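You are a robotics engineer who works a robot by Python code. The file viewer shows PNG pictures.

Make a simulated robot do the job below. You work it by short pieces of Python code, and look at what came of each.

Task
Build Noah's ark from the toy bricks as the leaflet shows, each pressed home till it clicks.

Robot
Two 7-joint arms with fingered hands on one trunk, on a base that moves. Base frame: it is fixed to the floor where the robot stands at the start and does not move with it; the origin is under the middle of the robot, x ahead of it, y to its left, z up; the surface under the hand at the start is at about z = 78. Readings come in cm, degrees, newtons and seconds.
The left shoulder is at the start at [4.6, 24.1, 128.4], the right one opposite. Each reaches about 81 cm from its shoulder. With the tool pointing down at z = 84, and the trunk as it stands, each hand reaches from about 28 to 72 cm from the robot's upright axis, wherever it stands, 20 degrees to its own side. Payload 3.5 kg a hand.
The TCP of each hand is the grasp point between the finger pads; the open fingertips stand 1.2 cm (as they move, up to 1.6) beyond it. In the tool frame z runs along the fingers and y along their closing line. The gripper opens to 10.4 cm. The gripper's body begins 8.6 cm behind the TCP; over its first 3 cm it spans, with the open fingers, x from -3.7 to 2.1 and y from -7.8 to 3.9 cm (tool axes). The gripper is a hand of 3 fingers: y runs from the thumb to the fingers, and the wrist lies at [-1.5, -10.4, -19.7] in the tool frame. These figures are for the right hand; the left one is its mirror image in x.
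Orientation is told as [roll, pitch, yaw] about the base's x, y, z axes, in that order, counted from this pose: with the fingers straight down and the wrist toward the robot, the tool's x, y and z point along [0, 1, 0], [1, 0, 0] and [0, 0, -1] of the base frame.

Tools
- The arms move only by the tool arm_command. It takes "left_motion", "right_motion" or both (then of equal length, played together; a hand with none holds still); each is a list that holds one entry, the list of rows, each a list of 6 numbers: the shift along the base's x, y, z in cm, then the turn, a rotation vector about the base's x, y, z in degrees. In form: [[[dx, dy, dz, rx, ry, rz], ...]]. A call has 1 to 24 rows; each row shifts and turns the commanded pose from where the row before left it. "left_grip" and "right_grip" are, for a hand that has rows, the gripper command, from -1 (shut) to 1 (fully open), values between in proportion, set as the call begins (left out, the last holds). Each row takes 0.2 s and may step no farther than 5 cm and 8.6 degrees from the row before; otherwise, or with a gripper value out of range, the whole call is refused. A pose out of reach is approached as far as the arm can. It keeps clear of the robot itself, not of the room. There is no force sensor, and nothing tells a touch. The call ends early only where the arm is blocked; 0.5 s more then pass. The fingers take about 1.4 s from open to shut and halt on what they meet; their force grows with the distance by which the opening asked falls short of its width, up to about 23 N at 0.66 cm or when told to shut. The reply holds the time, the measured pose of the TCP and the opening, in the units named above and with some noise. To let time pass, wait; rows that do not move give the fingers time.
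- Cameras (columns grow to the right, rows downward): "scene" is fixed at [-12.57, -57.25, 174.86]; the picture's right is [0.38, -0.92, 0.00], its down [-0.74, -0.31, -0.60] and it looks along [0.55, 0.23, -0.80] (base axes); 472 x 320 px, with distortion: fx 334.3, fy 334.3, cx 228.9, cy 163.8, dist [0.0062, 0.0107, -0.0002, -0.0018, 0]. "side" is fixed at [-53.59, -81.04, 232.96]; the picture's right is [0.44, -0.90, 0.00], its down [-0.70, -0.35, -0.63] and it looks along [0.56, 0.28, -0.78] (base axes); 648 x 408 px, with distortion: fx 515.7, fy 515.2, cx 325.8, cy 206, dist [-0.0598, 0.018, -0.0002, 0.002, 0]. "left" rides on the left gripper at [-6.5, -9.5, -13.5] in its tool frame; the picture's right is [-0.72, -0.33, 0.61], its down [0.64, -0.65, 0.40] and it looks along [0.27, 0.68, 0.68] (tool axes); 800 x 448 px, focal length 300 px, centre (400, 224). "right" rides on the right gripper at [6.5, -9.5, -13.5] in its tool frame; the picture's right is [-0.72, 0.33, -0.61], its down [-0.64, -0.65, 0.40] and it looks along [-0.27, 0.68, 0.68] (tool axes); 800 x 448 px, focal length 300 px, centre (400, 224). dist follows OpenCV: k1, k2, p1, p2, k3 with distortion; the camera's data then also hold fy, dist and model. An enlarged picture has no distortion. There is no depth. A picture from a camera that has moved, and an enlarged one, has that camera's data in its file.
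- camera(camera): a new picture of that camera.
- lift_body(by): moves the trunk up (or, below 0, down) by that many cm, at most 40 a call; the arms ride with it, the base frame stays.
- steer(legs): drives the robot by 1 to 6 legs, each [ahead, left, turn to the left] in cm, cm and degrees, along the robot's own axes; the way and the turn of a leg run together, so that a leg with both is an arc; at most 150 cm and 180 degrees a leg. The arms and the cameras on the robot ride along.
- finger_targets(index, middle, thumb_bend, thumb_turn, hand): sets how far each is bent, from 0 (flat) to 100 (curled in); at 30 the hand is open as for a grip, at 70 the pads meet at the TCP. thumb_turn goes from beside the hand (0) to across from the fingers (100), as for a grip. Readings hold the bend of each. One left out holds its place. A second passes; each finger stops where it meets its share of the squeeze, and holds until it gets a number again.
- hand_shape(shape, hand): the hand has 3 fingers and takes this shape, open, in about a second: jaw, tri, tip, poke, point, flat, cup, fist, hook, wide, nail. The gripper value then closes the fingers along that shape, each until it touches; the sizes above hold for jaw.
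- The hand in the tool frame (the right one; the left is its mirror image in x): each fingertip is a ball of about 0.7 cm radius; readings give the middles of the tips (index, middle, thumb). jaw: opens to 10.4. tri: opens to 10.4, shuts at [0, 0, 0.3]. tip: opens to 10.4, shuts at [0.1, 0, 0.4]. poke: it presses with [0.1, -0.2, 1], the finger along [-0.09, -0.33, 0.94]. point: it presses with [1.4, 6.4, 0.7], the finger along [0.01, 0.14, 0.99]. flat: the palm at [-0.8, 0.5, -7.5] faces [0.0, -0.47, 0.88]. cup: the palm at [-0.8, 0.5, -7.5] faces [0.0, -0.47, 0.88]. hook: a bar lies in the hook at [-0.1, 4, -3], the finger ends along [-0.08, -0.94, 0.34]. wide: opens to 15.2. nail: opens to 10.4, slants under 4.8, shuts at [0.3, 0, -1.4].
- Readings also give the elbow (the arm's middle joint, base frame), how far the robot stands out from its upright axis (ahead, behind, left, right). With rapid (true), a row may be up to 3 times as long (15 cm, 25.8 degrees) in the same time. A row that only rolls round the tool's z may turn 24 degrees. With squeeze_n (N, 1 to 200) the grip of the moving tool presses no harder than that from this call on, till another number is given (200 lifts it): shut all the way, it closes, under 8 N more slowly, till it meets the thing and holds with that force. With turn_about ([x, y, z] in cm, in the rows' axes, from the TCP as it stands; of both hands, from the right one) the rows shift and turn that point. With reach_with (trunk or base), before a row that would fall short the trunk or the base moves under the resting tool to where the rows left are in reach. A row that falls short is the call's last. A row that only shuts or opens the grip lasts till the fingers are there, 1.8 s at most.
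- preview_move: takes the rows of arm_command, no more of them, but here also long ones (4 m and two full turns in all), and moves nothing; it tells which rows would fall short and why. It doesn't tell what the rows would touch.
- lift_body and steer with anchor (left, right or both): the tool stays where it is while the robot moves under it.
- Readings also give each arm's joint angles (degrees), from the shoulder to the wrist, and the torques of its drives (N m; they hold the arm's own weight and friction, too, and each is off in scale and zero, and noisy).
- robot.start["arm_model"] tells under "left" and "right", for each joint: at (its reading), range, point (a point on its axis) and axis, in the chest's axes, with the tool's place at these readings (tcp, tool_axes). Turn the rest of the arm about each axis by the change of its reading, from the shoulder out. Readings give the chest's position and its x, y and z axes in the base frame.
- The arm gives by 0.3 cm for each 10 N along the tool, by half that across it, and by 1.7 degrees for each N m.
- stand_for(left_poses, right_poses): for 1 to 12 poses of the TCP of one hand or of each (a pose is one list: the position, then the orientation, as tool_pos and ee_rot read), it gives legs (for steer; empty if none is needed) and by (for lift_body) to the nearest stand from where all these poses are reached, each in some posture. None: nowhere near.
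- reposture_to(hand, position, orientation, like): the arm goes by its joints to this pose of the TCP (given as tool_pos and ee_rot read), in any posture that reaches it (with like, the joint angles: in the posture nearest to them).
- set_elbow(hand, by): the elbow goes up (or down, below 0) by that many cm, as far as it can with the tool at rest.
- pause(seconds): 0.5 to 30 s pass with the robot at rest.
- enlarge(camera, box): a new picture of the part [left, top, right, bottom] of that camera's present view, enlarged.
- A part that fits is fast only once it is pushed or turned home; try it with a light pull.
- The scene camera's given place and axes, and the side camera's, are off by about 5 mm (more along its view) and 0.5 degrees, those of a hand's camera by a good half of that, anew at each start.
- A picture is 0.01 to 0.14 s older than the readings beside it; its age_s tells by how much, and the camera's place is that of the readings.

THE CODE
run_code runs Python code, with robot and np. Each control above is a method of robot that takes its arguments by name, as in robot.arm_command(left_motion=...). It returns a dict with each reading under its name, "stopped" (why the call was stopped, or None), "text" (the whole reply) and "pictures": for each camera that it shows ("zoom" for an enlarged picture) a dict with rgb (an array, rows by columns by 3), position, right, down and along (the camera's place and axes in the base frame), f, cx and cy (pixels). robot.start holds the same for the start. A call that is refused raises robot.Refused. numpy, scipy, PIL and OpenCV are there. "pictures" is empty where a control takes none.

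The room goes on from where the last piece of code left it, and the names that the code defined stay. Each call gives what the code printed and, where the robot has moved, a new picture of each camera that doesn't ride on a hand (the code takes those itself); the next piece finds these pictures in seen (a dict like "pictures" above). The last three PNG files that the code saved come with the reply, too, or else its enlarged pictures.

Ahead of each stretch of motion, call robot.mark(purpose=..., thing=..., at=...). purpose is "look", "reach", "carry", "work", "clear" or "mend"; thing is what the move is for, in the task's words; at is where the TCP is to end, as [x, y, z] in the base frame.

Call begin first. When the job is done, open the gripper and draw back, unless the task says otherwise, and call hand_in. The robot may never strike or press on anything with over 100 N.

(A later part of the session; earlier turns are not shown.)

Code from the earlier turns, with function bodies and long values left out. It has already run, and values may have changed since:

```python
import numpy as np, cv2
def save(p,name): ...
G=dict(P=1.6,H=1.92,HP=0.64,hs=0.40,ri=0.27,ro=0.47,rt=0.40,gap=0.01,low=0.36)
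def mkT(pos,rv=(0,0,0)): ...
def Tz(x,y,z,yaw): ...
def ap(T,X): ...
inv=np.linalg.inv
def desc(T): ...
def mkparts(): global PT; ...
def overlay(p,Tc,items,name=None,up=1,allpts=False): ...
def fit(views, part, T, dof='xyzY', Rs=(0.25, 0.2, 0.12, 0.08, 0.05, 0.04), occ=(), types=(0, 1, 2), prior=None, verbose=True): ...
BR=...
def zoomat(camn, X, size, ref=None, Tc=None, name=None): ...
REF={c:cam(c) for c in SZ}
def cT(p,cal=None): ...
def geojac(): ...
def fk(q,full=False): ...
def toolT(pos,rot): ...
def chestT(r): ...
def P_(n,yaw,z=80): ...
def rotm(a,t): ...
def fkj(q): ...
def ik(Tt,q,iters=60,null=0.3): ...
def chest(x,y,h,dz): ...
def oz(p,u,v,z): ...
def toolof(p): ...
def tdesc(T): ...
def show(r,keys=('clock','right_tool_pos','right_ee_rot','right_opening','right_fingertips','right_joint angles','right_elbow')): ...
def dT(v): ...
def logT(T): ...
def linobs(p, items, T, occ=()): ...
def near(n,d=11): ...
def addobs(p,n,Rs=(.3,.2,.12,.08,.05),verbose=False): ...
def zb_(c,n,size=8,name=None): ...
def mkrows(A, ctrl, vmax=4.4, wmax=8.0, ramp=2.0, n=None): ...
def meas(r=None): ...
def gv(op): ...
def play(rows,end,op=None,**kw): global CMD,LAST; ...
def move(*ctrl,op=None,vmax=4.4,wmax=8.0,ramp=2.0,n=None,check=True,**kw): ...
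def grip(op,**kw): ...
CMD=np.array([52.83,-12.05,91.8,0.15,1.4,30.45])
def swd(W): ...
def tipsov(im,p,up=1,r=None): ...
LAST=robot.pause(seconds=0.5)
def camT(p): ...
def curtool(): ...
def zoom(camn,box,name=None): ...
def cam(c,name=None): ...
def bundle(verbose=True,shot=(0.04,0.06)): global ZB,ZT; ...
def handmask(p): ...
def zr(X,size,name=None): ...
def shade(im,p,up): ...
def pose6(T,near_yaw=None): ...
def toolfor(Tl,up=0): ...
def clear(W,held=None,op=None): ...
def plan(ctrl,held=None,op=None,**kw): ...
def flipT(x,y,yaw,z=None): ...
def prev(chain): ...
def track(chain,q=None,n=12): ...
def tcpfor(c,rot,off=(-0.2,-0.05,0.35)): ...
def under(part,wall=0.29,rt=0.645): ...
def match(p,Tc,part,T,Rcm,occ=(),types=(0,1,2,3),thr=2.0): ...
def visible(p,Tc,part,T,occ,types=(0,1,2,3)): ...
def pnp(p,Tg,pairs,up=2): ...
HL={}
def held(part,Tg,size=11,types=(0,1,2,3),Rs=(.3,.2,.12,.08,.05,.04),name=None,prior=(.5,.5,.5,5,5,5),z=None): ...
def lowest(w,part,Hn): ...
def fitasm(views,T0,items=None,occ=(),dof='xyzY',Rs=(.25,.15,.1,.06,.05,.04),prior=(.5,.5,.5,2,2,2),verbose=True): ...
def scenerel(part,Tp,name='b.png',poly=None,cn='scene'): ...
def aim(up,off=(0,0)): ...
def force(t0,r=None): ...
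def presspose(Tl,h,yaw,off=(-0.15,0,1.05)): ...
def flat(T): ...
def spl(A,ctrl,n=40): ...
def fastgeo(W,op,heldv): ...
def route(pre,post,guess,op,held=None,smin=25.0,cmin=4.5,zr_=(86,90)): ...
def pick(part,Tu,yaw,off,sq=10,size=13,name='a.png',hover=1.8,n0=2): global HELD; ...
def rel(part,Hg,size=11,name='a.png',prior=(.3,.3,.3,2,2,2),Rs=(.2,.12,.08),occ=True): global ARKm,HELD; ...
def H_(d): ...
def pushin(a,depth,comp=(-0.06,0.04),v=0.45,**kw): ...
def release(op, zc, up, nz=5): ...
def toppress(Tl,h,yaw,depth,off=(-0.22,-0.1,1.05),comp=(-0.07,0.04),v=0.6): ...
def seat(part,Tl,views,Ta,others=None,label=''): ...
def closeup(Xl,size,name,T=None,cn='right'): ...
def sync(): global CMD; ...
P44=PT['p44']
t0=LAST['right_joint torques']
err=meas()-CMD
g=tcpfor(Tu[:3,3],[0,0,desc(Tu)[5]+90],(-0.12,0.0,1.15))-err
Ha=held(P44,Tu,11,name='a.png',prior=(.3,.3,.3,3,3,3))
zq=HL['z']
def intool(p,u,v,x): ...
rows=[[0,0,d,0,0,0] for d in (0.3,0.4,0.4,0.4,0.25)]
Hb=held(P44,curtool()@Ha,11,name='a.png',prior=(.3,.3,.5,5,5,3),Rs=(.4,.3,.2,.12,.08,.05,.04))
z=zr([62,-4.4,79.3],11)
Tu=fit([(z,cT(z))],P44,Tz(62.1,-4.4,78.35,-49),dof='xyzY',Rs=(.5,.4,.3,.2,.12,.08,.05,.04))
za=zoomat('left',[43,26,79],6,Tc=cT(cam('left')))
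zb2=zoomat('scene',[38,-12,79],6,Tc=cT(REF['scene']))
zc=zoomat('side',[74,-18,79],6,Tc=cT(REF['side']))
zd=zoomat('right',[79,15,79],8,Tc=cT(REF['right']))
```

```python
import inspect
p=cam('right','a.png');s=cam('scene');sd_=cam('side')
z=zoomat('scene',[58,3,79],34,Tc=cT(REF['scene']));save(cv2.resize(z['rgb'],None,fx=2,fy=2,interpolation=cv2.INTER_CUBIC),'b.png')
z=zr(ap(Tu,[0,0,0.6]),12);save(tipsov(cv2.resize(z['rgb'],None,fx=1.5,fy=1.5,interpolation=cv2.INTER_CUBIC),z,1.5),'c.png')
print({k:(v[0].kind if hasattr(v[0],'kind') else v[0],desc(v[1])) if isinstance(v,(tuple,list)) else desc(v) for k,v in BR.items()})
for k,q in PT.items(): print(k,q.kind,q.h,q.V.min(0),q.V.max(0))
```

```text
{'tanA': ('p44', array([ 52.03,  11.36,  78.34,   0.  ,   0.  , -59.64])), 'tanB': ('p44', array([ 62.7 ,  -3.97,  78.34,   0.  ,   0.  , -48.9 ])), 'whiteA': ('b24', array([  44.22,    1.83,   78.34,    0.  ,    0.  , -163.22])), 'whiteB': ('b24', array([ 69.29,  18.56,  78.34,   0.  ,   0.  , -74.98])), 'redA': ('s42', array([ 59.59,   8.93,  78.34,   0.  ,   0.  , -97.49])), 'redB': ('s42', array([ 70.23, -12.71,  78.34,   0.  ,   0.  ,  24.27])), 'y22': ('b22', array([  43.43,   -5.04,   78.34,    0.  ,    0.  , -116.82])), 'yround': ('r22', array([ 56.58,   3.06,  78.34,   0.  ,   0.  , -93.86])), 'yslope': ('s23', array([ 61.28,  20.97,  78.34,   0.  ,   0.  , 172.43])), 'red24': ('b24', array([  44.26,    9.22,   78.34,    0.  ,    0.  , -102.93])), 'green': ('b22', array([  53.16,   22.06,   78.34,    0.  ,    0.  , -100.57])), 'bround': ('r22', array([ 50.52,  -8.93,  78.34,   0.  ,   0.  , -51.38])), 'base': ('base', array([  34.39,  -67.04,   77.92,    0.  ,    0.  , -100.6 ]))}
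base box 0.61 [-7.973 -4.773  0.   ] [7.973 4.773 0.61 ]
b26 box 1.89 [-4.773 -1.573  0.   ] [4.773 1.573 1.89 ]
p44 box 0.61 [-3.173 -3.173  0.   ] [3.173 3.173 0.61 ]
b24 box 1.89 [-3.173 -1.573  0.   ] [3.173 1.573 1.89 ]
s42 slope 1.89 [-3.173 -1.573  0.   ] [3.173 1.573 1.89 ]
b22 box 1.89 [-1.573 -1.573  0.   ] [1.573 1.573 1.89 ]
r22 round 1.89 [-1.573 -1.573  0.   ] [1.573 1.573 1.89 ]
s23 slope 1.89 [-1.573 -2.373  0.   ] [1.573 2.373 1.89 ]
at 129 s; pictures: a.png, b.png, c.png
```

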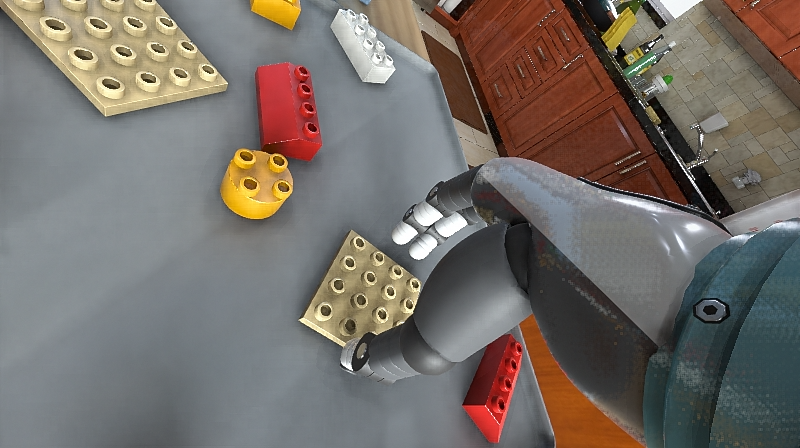

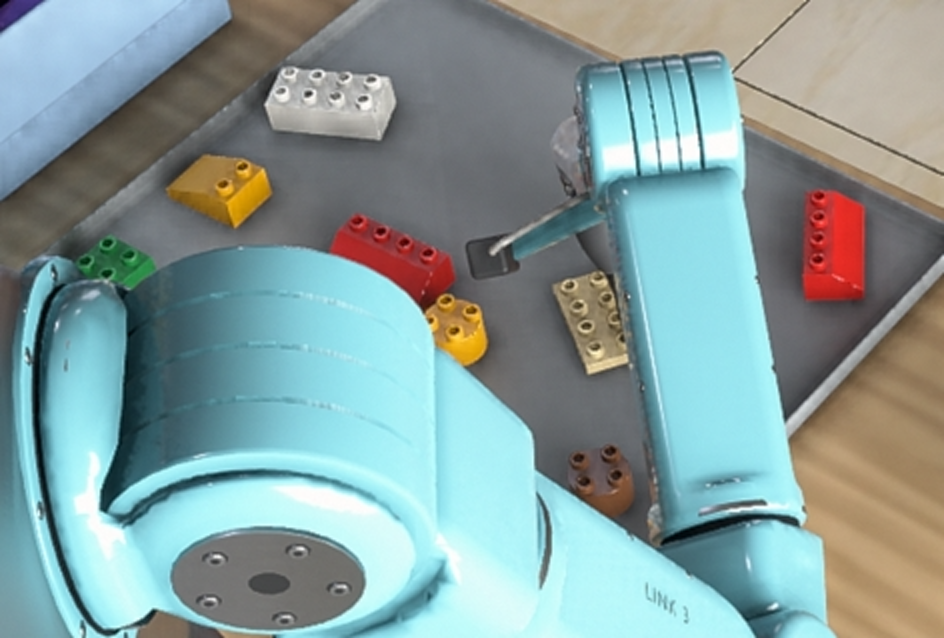

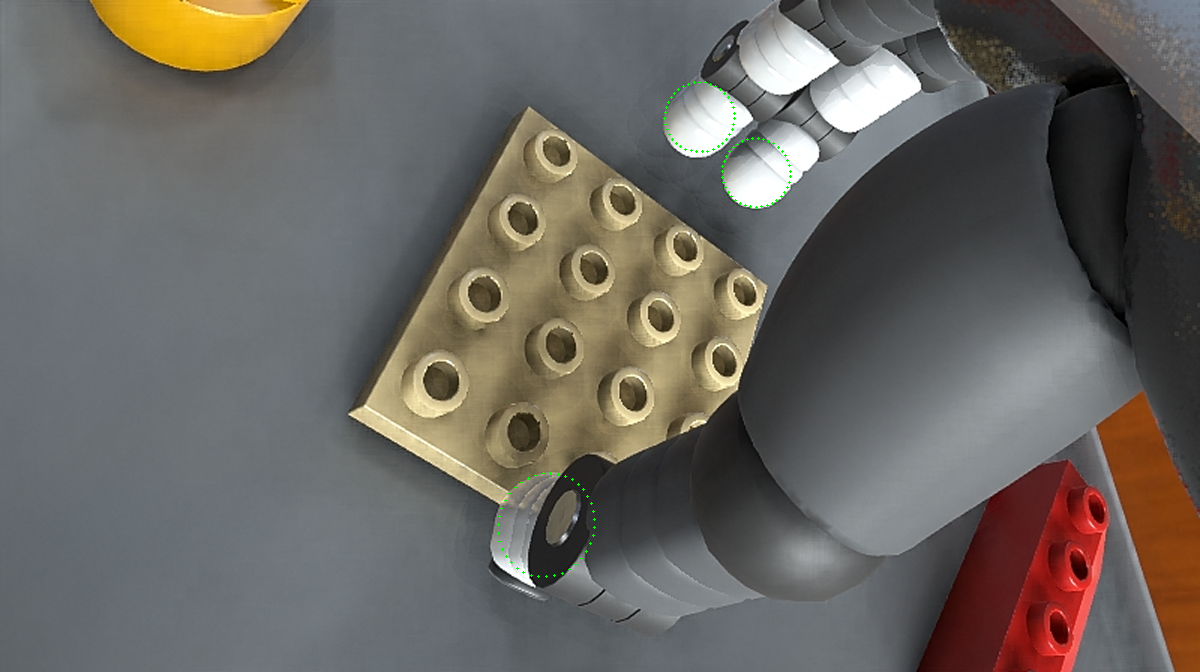

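```python
robot.mark(purpose='mend',thing='first tan plate',at=[61.9,-4.5,79.5])
g=np.r_[Tu[0,3]+0.15*np.cos(np.radians(45)),Tu[1,3]+0.0,81.5,0,0,desc(Tu)[5]+90]
move(g,vmax=1.2,ramp=1)
LAST=robot.hand_shape(shape='nail',hand='right');print(LAST['right_fingertips'],LAST['right_opening'],LAST['right_bend'])
grip(7.2);print(LAST['right_fingertips'],LAST['right_opening'],LAST['right_bend'])
p=cam('right','a.png')
z=zr(ap(curtool(),[0,0,1]),12);save(tipsov(cv2.resize(z['rgb'],None,fx=1.5,fy=1.5,interpolation=cv2.INTER_CUBIC),z,1.5),'b.png')
pl=cam('left','c.png')
```

```text
stopped: None | clock=130.0 tool_pos=[62.05, -4.53, 81.48] ee_rot=[0.0, -0.3, 45.2] opening=6.79 fingertips=[[0.6, 4.17, 0.41], [-1.09, 4.08, 0.44], [0.02, -4.18, 0.37]] joint angles=[13.6, 25.2, 4.5, 110.4, 33.3, -78.6, -8.9] elbow=[33.73, -27.26, 91.5]
   cmd [62.02 -4.49 81.5   0.    0.   45.18] meas-cmd [ 0.03 -0.04 -0.02  0.   -0.3   0.02]
[[0.03, 5.88, 0.26], [-0.92, -0.41, -4.2], [-0.02, -5.85, 0.23]] 10.4 [30.0, 90.0, 30.0, 98.0]
stopped: None | clock=132.3 tool_pos=[62.08, -4.52, 81.47] ee_rot=[0.0, -0.3, 45.2] opening=7.2 fingertips=[[0.01, 3.99, 0.39], [-0.86, -0.26, -4.86], [-0.01, -4.0, 0.27]] joint angles=[13.6, 25.1, 4.5, 110.3, 33.3, -78.7, -8.9] elbow=[33.81, -27.02, 91.33]
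   cmd [62.02 -4.49 81.5   0.    0.   45.18] meas-cmd [ 0.06 -0.03 -0.03  0.   -0.3   0.02]
[[0.01, 3.99, 0.39], [-0.86, -0.26, -4.86], [-0.01, -4.0, 0.27]] 7.2 [44.0, 93.0, 44.0, 100.0]
at 132 s; pictures: scene, side, a.png, b.png, c.png
```

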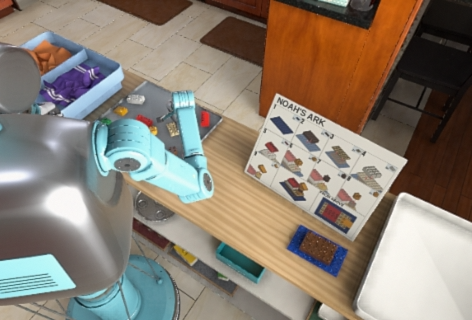

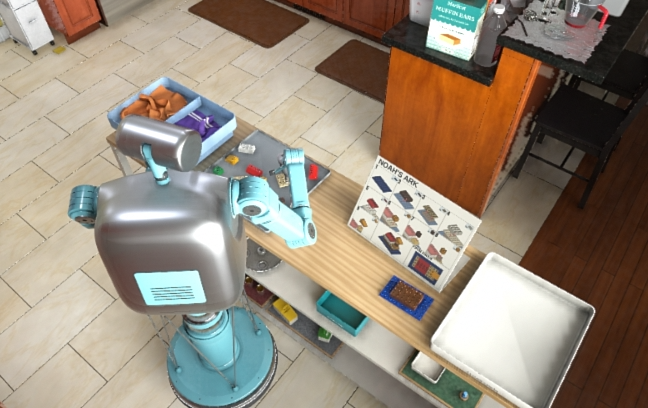

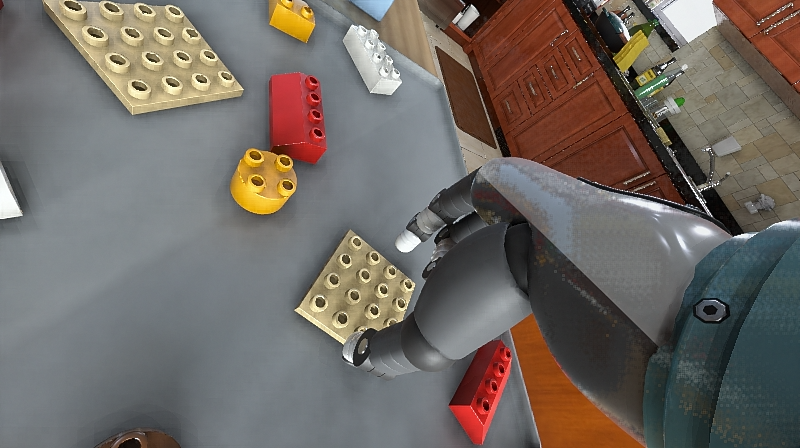

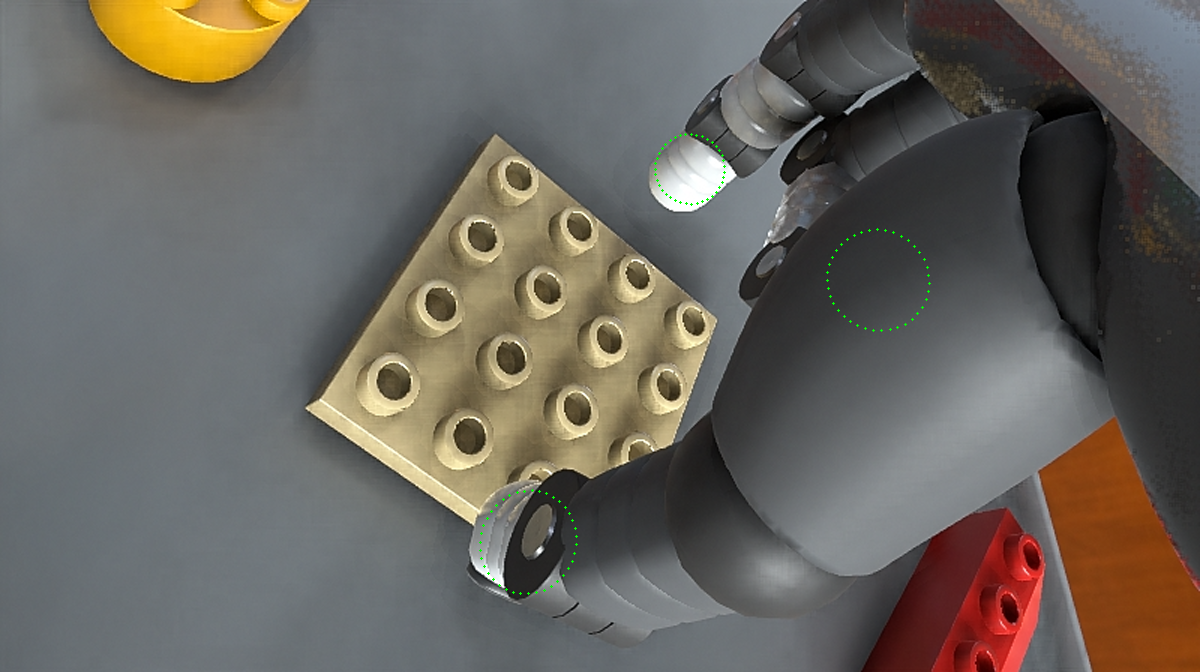

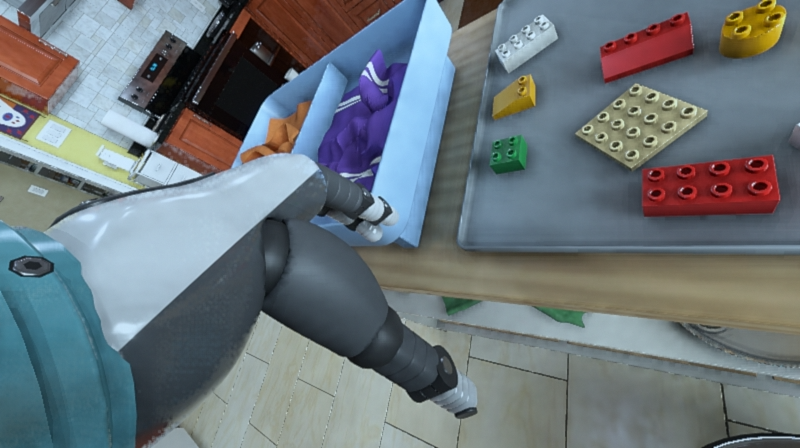

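```python
def gam(im,g=0.7): return np.clip((im/255.)**g*255,0,255).astype(np.uint8)
z1=zoom('right',[300,310,433,385]);z2=zoom('right',[350,195,483,270]);z3=zoom('left',[385,345,518,420])
save(gam(tipsov(z1['rgb'].copy(),z1,1)),'a.png');save(gam(tipsov(z2['rgb'].copy(),z2,1),1.3),'b.png');save(gam(z3['rgb']),'c.png')
print(desc(inv(curtool())@cT(z1)))
```

```text
[  6.66  -9.52 -13.63  30.67  38.09 155.55]
at 132 s; pictures: a.png, b.png, c.png
```

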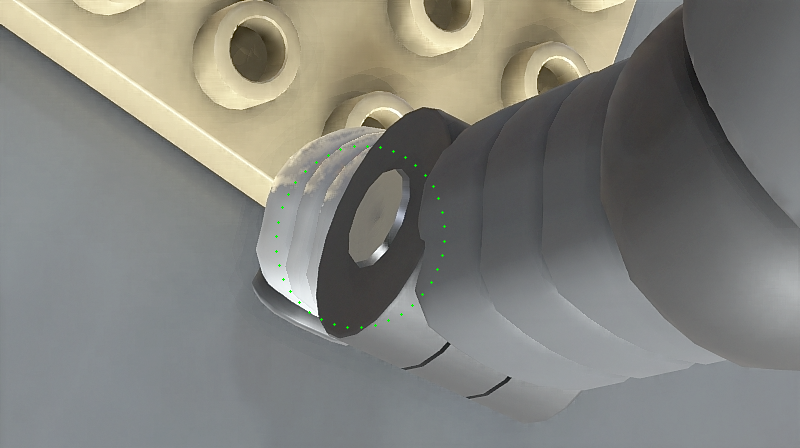

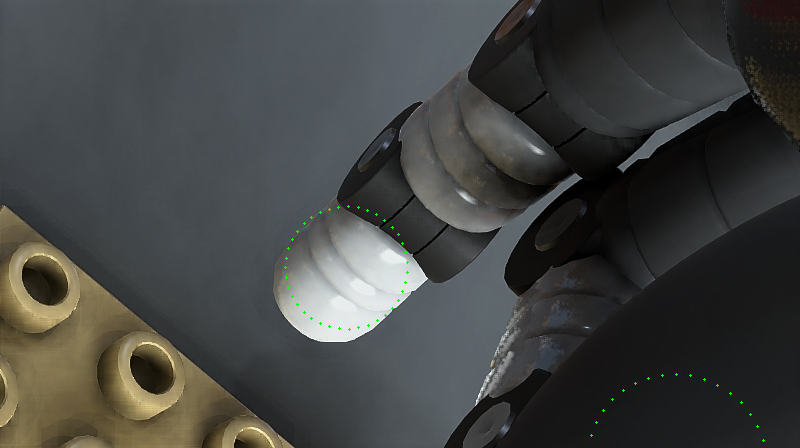

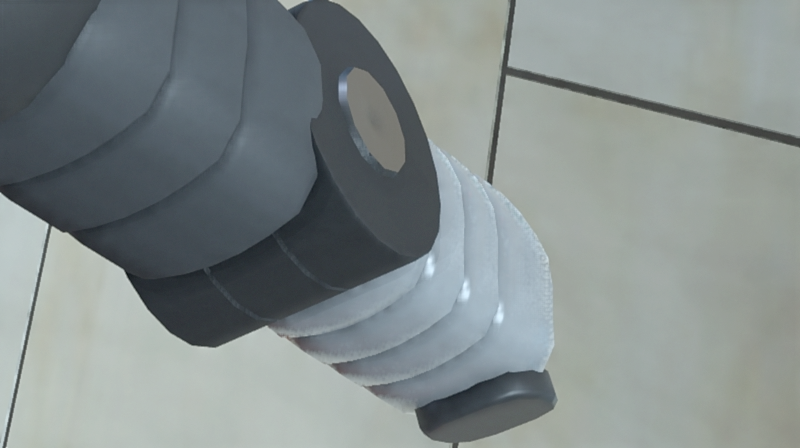

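```python
def intool(z,u,x):
    Tc=inv(curtool())@cT(z);d=Tc[:3,:3]@np.array([(u[0]-z['cx'])/z['f'],(u[1]-z['cy'])/z['f'],1]);t=(x-Tc[0,3])/d[0];return np.round(Tc[:3,3]+t*d,2)
for x in (.6,.75,.9):
    print(x,'thumb disc',intool(z1,(379,217),x),'index dip',intool(z2,(378,150),x),'pip',intool(z2,(515,20),x))
print('nail corner',[intool(z1,(256,287),x) for x in (.3,.45)])
print('tip outline',intool(z2,(290,325),0),intool(z1,(272,190),0))
Hn=held(P44,Tu,11,name='a.png');Tu=curtool()@Hn
print(PT['p44'] is P44, G)
```

```text
0.6 thumb disc [ 0.6  -4.38 -1.16] index dip [ 0.6   5.03 -0.34] pip [ 0.6   6.08 -2.22]
0.75 thumb disc [ 0.75 -4.5  -1.47] index dip [ 0.75  4.67 -0.67] pip [ 0.75  5.7  -2.51]
0.9 thumb disc [ 0.9  -4.63 -1.78] index dip [ 0.9   4.31 -0.99] pip [ 0.9   5.31 -2.79]
nail corner [array([ 0.3 , -4.54,  1.08]), array([ 0.45, -4.65,  0.74])]
tip outline [0.   3.45 1.17] [ 0.   -3.28  2.43]
[ 61.96  -4.45  78.44  -0.06  -0.03 -44.83] n 333 med px 0.32 sd [0.021 0.008 0.031 0.233 0.225 0.095]
   in tool [   0.14   -0.05    3.03  179.64    0.03 -179.97]
True {'P': 1.6, 'H': 1.89, 'HP': 0.61, 'hs': 0.405, 'ri': 0.283, 'ro': 0.47, 'rt': 0.4, 'gap': 0.027, 'low': 0.65}
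at 132 s; pictures: a.png
```

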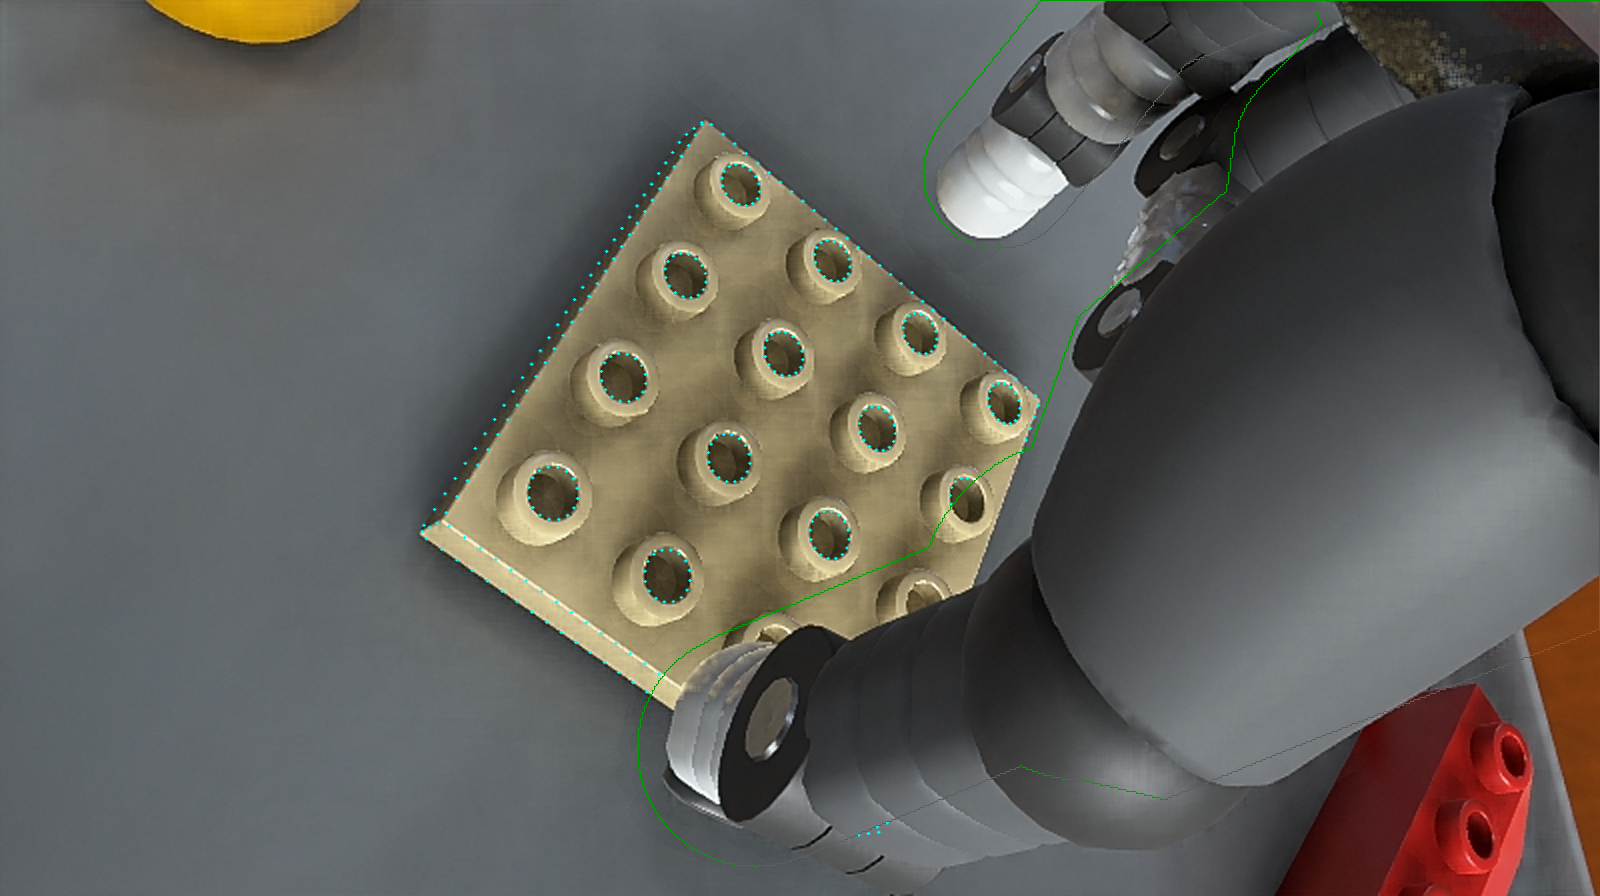

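```python
t0=LAST['right_joint torques']
Tt=curtool();d=Tt[:3,:3]@np.array([Hn[0,3],Hn[1,3],Hn[2,3]-1.02])
g=CMD+np.r_[d,0,0,0];print(d)
move(g*[1,1,0,1,1,1]+[0,0,g[2]+0.9,0,0,0],g,vmax=0.8,ramp=1.5)
print(LAST['right_fingertips'],force(t0))
Hn=held(P44,Tu,11,prior=(.3,.3,.3,3,3,3));z=HL['z'];save(tipsov(cv2.resize(z['rgb'],None,fx=1.5,fy=1.5,interpolation=cv2.INTER_CUBIC),z,1.5),'a.png')
```

```text
[-0.12687511  0.06388371 -2.00930162]
stopped: None | clock=133.6 tool_pos=[61.84, -4.44, 79.43] ee_rot=[0.0, -0.3, 45.2] opening=7.24 fingertips=[[0.01, 4.29, 0.34], [-0.9, -0.39, -4.74], [-0.01, -4.42, 0.3]] joint angles=[12.1, 24.4, 4.0, 108.4, 32.6, -75.4, -10.0] elbow=[32.77, -27.29, 91.4]
   cmd [61.89 -4.42 79.49  0.    0.   45.18] meas-cmd [-0.05 -0.02 -0.06  0.   -0.3   0.02]
[[0.01, 4.29, 0.34], [-0.9, -0.39, -4.74], [-0.01, -4.42, 0.3]] (array([ 0.9,  0.1, -1.9]), -1.3)
[ 61.93  -4.38  78.3    0.05   0.01 -44.85] n 288 med px 0.31 sd [0.025 0.011 0.033 0.283 0.254 0.117]
   in tool [  -0.02    0.1     1.13  179.75   -0.01 -179.95]
at 134 s; pictures: scene, side, a.png
```

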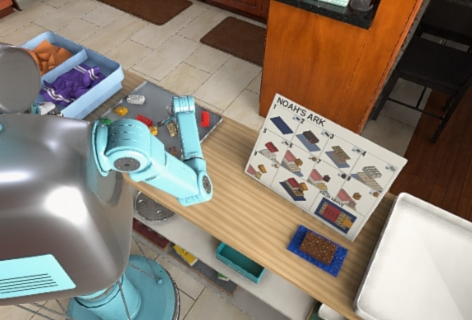

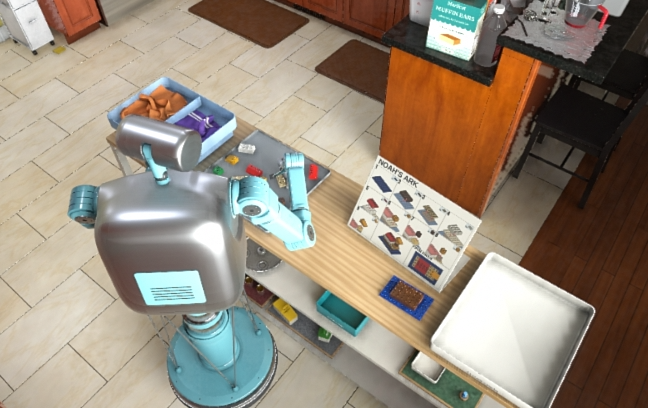

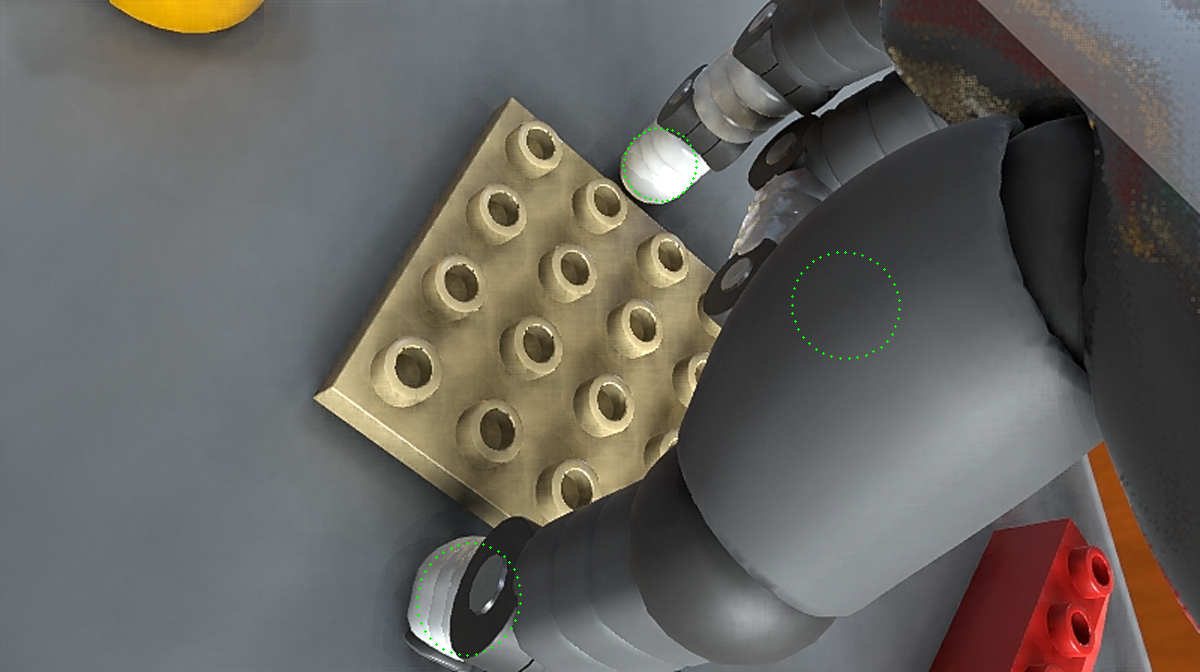

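```python
grip(0,squeeze_n=2)
print(LAST['right_fingertips'],LAST['right_bend'],force(t0))
def look(name='a.png',part=P44,size=11):
    global Hn
    Hn=held(part,curtool()@Hn,size,prior=(.3,.3,.3,3,3,3));z=HL['z'];save(tipsov(cv2.resize(z['rgb'],None,fx=1.5,fy=1.5,interpolation=cv2.INTER_CUBIC),z,1.5),name)
look()
```

```text
stopped: None | clock=134.4 tool_pos=[61.93, -4.47, 79.44] ee_rot=[0.0, -0.3, 45.2] opening=5.4 fingertips=[[-0.02, 3.34, -0.98], [-0.9, -0.39, -4.74], [0.03, -3.51, -0.94]] joint angles=[12.1, 24.4, 4.0, 108.3, 32.6, -75.3, -10.1] elbow=[32.77, -27.29, 91.4]
   cmd [61.89 -4.42 79.49  0.    0.   45.18] meas-cmd [ 0.04 -0.05 -0.05  0.   -0.3   0.02]
[[-0.02, 3.34, -0.98], [-0.9, -0.39, -4.74], [0.03, -3.51, -0.94]] [56.0, 93.0, 38.0, 100.0] (array([-0.9,  0. ,  0.1]), -0.5)
[ 61.96  -4.38  78.36  -0.05  -0.1  -44.88] n 291 med px 0.34 sd [0.024 0.011 0.031 0.272 0.257 0.119]
   in tool [   0.05    0.08    1.08  179.65    0.1  -179.92]
at 135 s; pictures: scene, side, a.png
```

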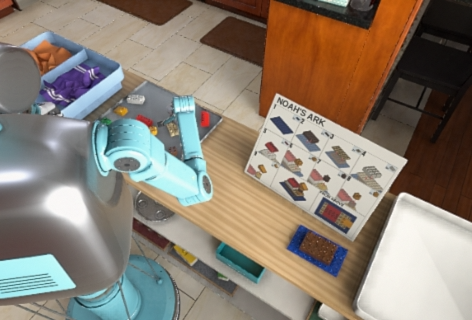

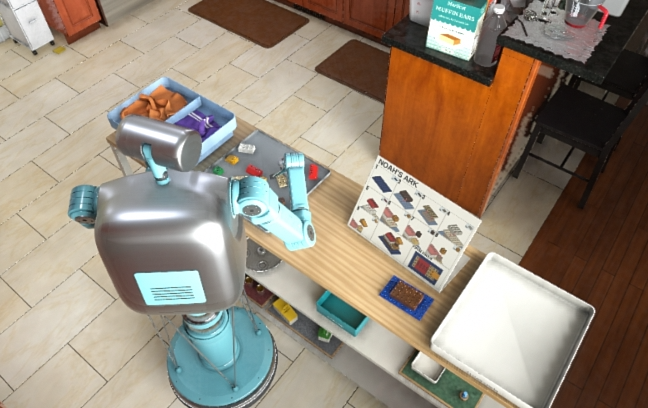

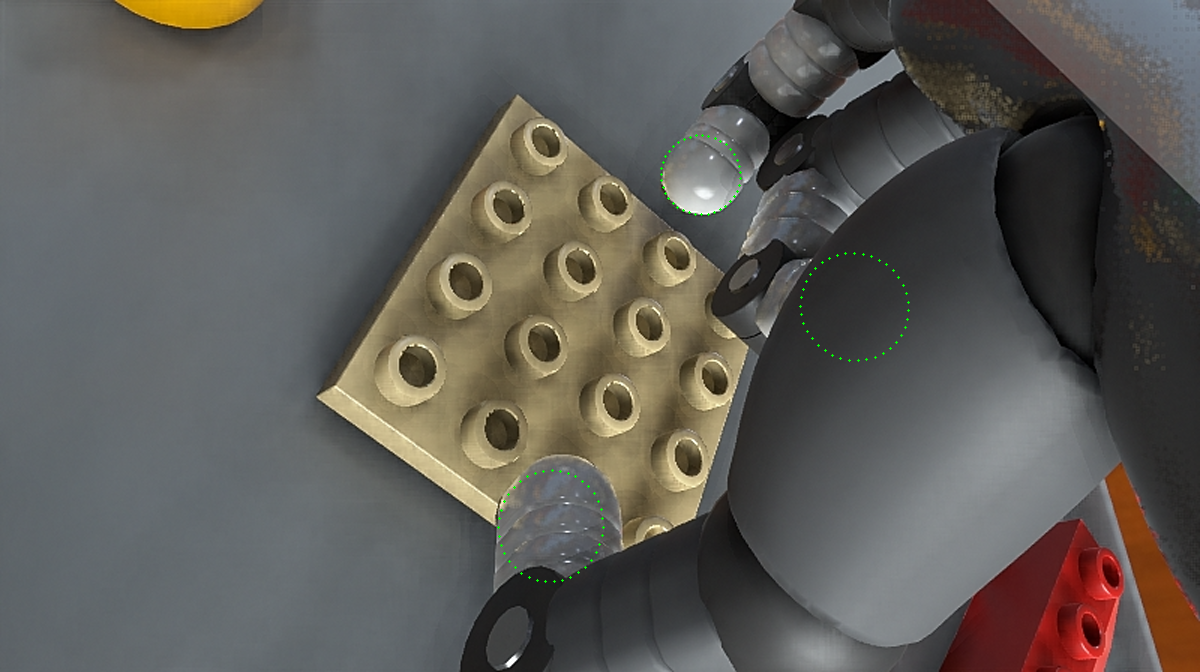

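```python
g0=CMD.copy()
move(g0+[0,0,1.3,0,0,0],vmax=1.2,ramp=1,squeeze_n=200)
LAST=robot.hand_shape(shape='jaw',hand='right')
d=curtool()[:3,:3]@np.array([Hn[0,3]+0.12,Hn[1,3],Hn[2,3]-1.20]);g=g0+np.r_[d,0,0,0];print(d)
r1,W=mkrows(CMD,[g],vmax=0.5,ramp=1.5)
play([[0.]*6]*2+r1,W[-1],7.2)
print(LAST['right_fingertips'],force(t0));Hn[2,3]=1.2;look()
```

```text
stopped: None | clock=137.4 tool_pos=[61.91, -4.43, 80.93] ee_rot=[0.0, -0.3, 45.2] opening=0.0 fingertips=[[0.52, 0.28, -1.44], [-0.88, -0.43, -5.06], [0.25, -0.72, -1.56]] joint angles=[13.0, 25.1, 4.3, 110.1, 33.1, -77.7, -8.9] elbow=[33.42, -27.25, 91.46]
   cmd [61.89 -4.42 80.79  0.    0.   45.18] meas-cmd [ 0.02 -0.01  0.14  0.   -0.3   0.02]
[-0.06231975  0.17413636  0.12366462]
stopped: None | clock=140.4 tool_pos=[61.82, -4.26, 79.64] ee_rot=[0.0, -0.3, 45.2] opening=7.4 fingertips=[[0.59, 4.37, 0.47], [-1.13, 4.32, 0.33], [-0.04, -4.46, 0.29]] joint angles=[12.3, 24.5, 3.7, 108.5, 32.5, -75.5, -9.7] elbow=[32.68, -27.07, 91.06]
   cmd [61.83 -4.25 79.61  0.    0.   45.18] meas-cmd [-0.01 -0.01  0.03  0.   -0.3   0.02]
[[0.59, 4.37, 0.47], [-1.13, 4.32, 0.33], [-0.04, -4.46, 0.29]] (array([-1.7,  0. , -0.1]), -1.2)
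[ 61.87  -4.3   78.45  -0.04   0.05 -44.84] n 285 med px 0.34 sd [0.027 0.012 0.035 0.287 0.276 0.121]
   in tool [  -0.07    0.      1.19  179.66   -0.05 -179.96]
at 140 s; pictures: scene, side, a.png
```

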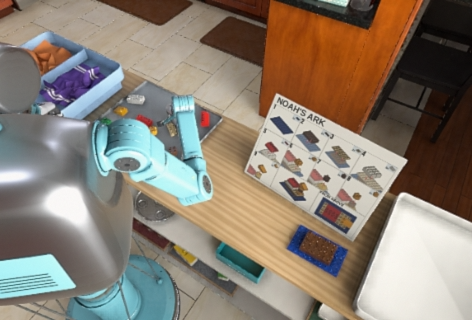

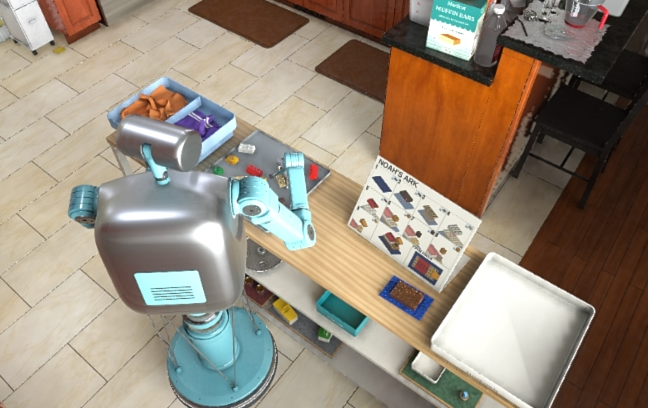

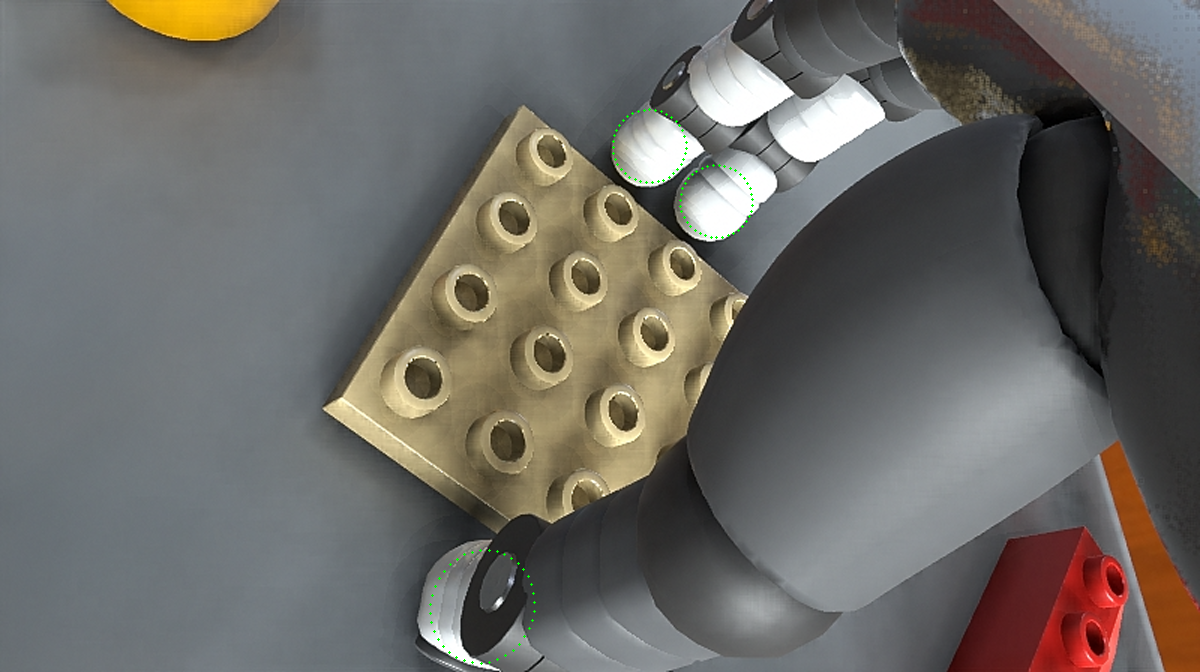

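```python
grip(0,squeeze_n=2);print(LAST['right_fingertips'],force(t0));look('a.png')
move(CMD+[0,0,-0.3,0,0,0],n=2,ramp=1,check=False);print(LAST['right_fingertips'],force(t0));look('b.png')
```

```text
stopped: None | clock=141.8 tool_pos=[61.82, -4.26, 79.66] ee_rot=[0.0, -0.3, 45.2] opening=6.21 fingertips=[[0.71, 3.53, 0.36], [-1.1, 3.48, 0.34], [-0.05, -4.07, 0.28]] joint angles=[12.3, 24.5, 3.7, 108.5, 32.5, -75.5, -9.7] elbow=[32.68, -27.07, 91.06]
   cmd [61.83 -4.25 79.61  0.    0.   45.18] meas-cmd [-0.01 -0.01  0.05  0.   -0.3   0.02]
[[0.71, 3.53, 0.36], [-1.1, 3.48, 0.34], [-0.05, -4.07, 0.28]] (array([-0.2,  0.2, -0.6]), -0.7)
[ 62.1   -4.43  78.39  -1.18 -13.42 -45.45] n 152 med px 0.31 sd [0.058 0.027 0.09  0.588 0.595 0.147]
   in tool [  -0.32    0.07    1.27  178.51   13.42 -179.42]
stopped: None | clock=142.6 tool_pos=[61.82, -4.24, 79.55] ee_rot=[-0.1, -0.5, 45.2] opening=6.09 fingertips=[[0.6, 3.36, 0.45], [-1.08, 3.37, 0.39], [-0.02, -4.19, 0.31]] joint angles=[12.3, 24.4, 3.6, 108.4, 32.4, -75.2, -9.7] elbow=[32.82, -27.06, 91.06]
   cmd [61.83 -4.25 79.31  0.    0.   45.18] meas-cmd [-0.01  0.01  0.24 -0.1  -0.5   0.02]
[[0.6, 3.36, 0.45], [-1.08, 3.37, 0.39], [-0.02, -4.19, 0.31]] (array([ 0.6,  2.1, -4.6]), -3.6)
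[ 61.58  -4.62  78.35  -0.06  -0.02 -45.69] n 260 med px 0.39 sd [0.025 0.012 0.034 0.337 0.313 0.151]
   in tool [  -0.09   -0.45    1.19  179.44   -0.07 -179.11]
at 143 s; pictures: scene, side, a.png, b.png
```

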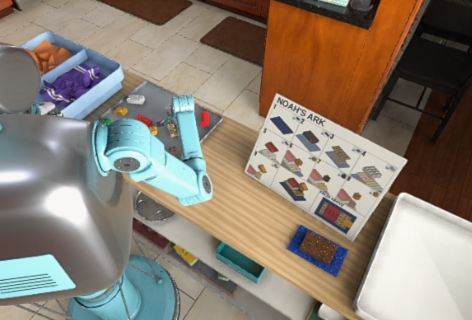

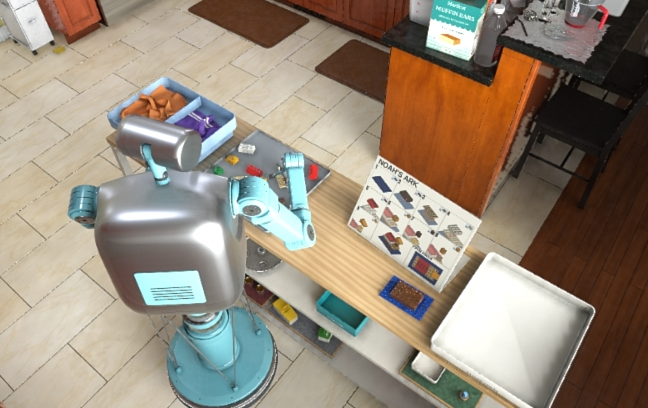

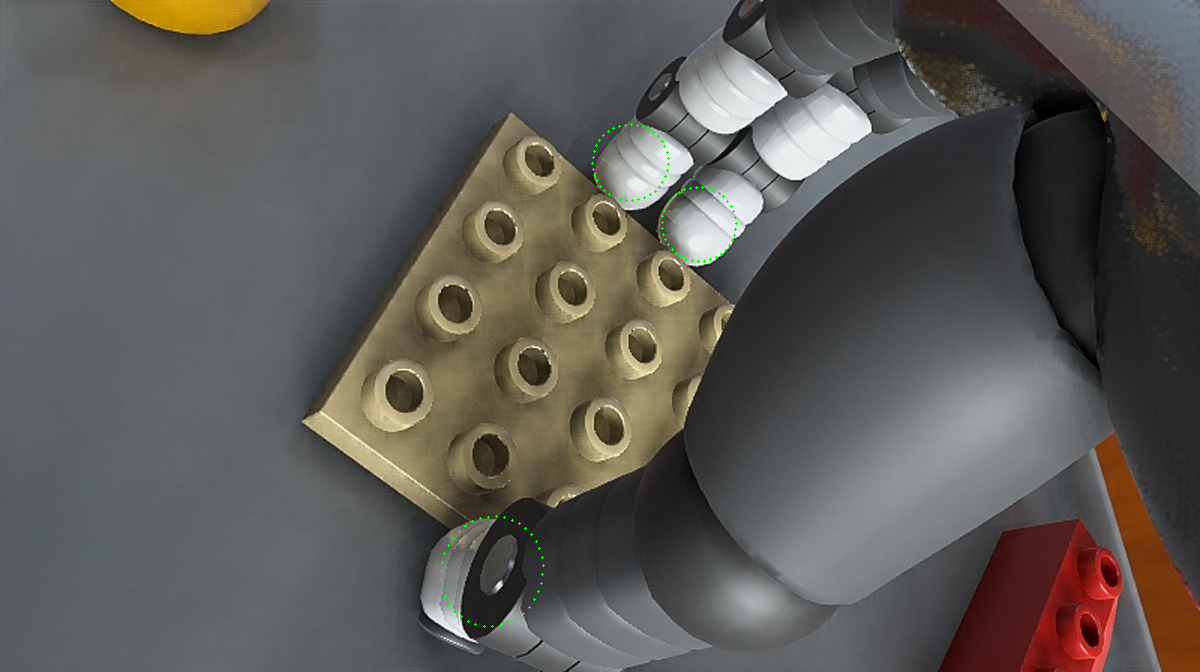

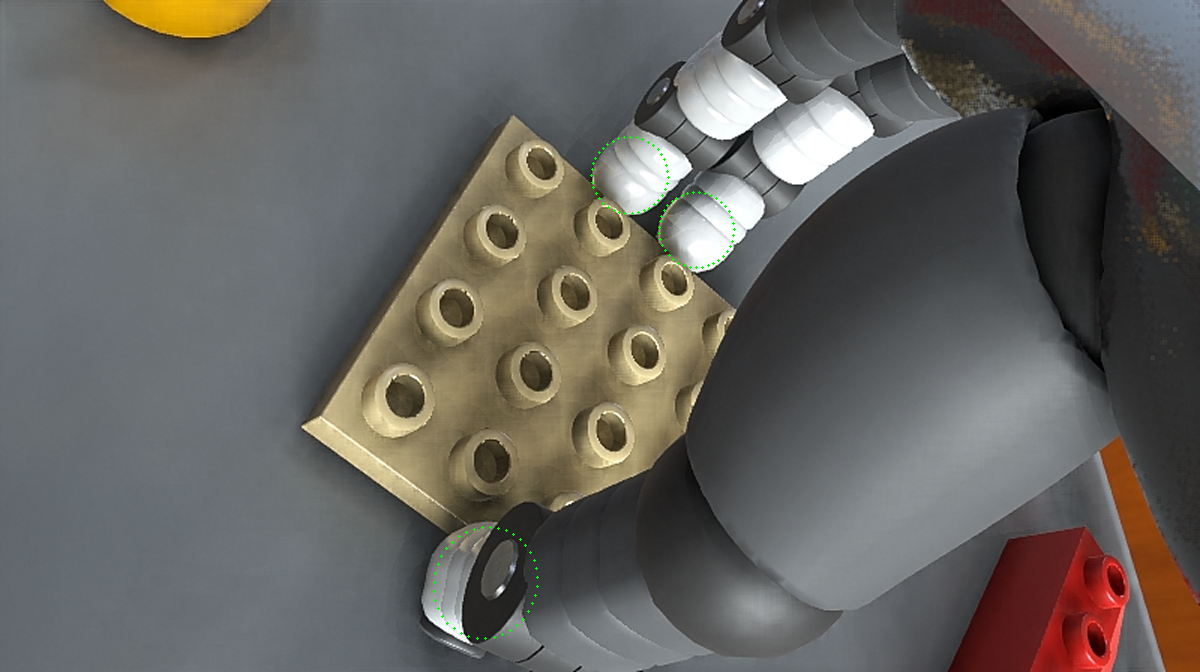

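```python
gT=CMD.copy()
move(CMD+[0,0,1.2,0,0,0],n=3,ramp=1,check=False);print(LAST['right_fingertips'],force(t0));look('a.png')
```

```text
stopped: None | clock=143.6 tool_pos=[61.74, -4.32, 80.58] ee_rot=[0.0, -0.3, 45.3] opening=4.97 fingertips=[[0.63, 2.89, 0.44], [-1.11, 2.91, 0.37], [-0.01, -3.53, 0.32]] joint angles=[12.8, 24.9, 3.8, 109.9, 32.8, -77.2, -8.8] elbow=[33.26, -27.19, 91.01]
   cmd [61.83 -4.25 80.51  0.    0.   45.18] meas-cmd [-0.09 -0.07  0.07  0.   -0.3   0.12]
[[0.63, 2.89, 0.44], [-1.11, 2.91, 0.37], [-0.01, -3.53, 0.32]] (array([-0.2,  0.1, -0.4]), -0.5)
[ 61.22  -4.74  80.1    0.2  -12.43 -45.68] n 111 med px 0.25 sd [0.067 0.034 0.106 0.895 0.9   0.188]
   in tool [   0.07   -0.67    0.48  179.9    12.43 -179.09]
at 144 s; pictures: scene, side, a.png
```

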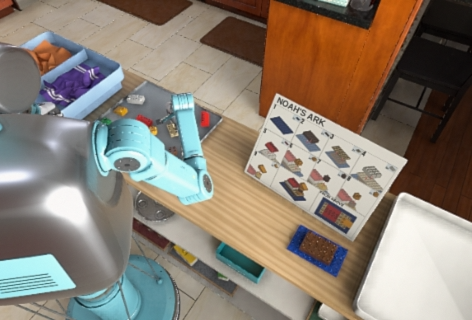

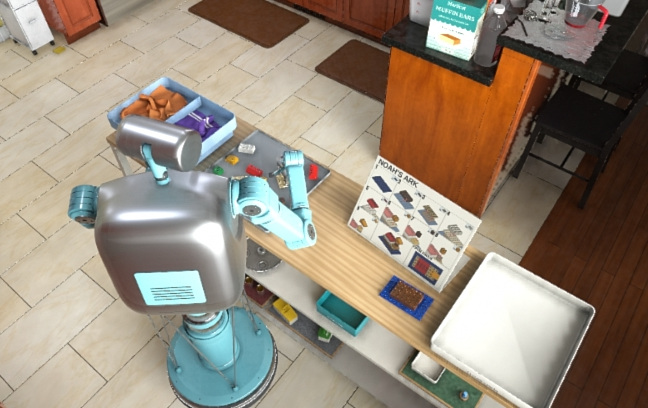

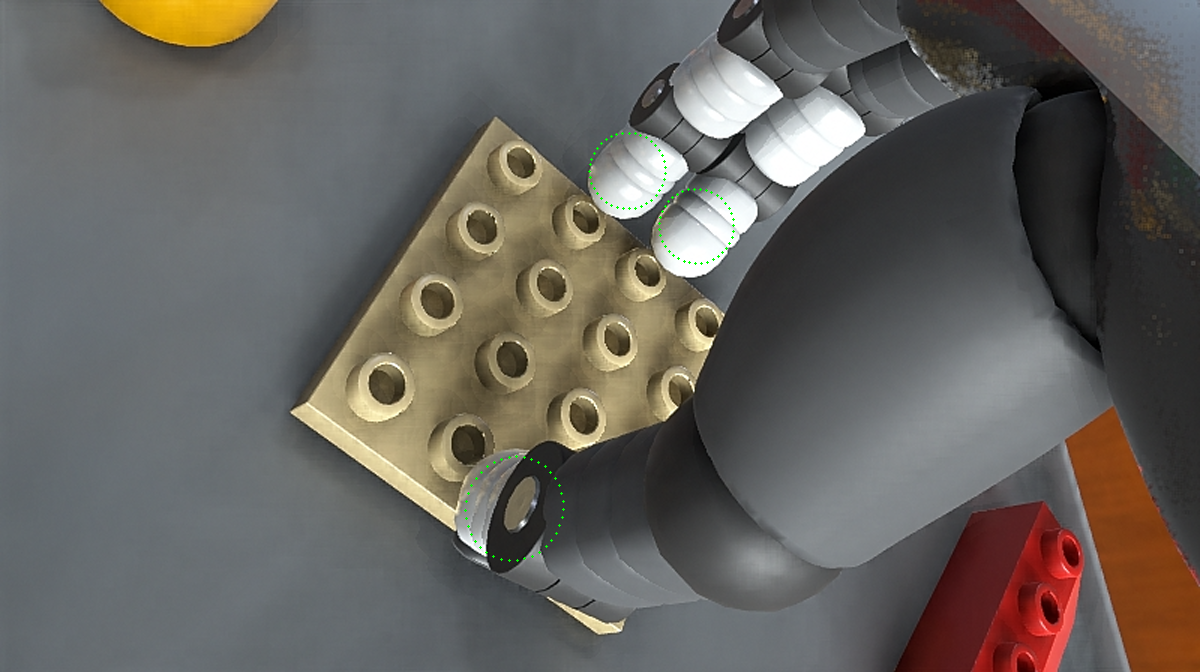

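```python
from PIL import Image
im=np.array(Image.open('b.png').convert('RGB'))
c1=cv2.resize(im[100:320,540:800],None,fx=4,fy=4,interpolation=cv2.INTER_CUBIC);save(gam(c1,0.9),'c.png')
r=robot.preview_move(right_motion=[[[0,0,0,0,0,0]]]);print(r['text'])
p=cam('right');print({k:v for k,v in robot.camera(camera='right').items() if k!='pictures'})
Tg=mkT([61.58,-4.62,78.38],[0,0,-45.69]);z=zr(ap(Tg,[0,0,1]),11);save(z['rgb'],'a.png')
```

```text
every row is in reach
right fingertips at the last pose, as now bent (base frame): [[63.2, -2.0, 80.1], [64.3, -3.3, 80.1], [59.6, -6.5, 80.2]]
{'stopped': None, 'text': 'taken', 'taken': ''}
at 144 s; pictures: scene, side, c.png, a.png
```

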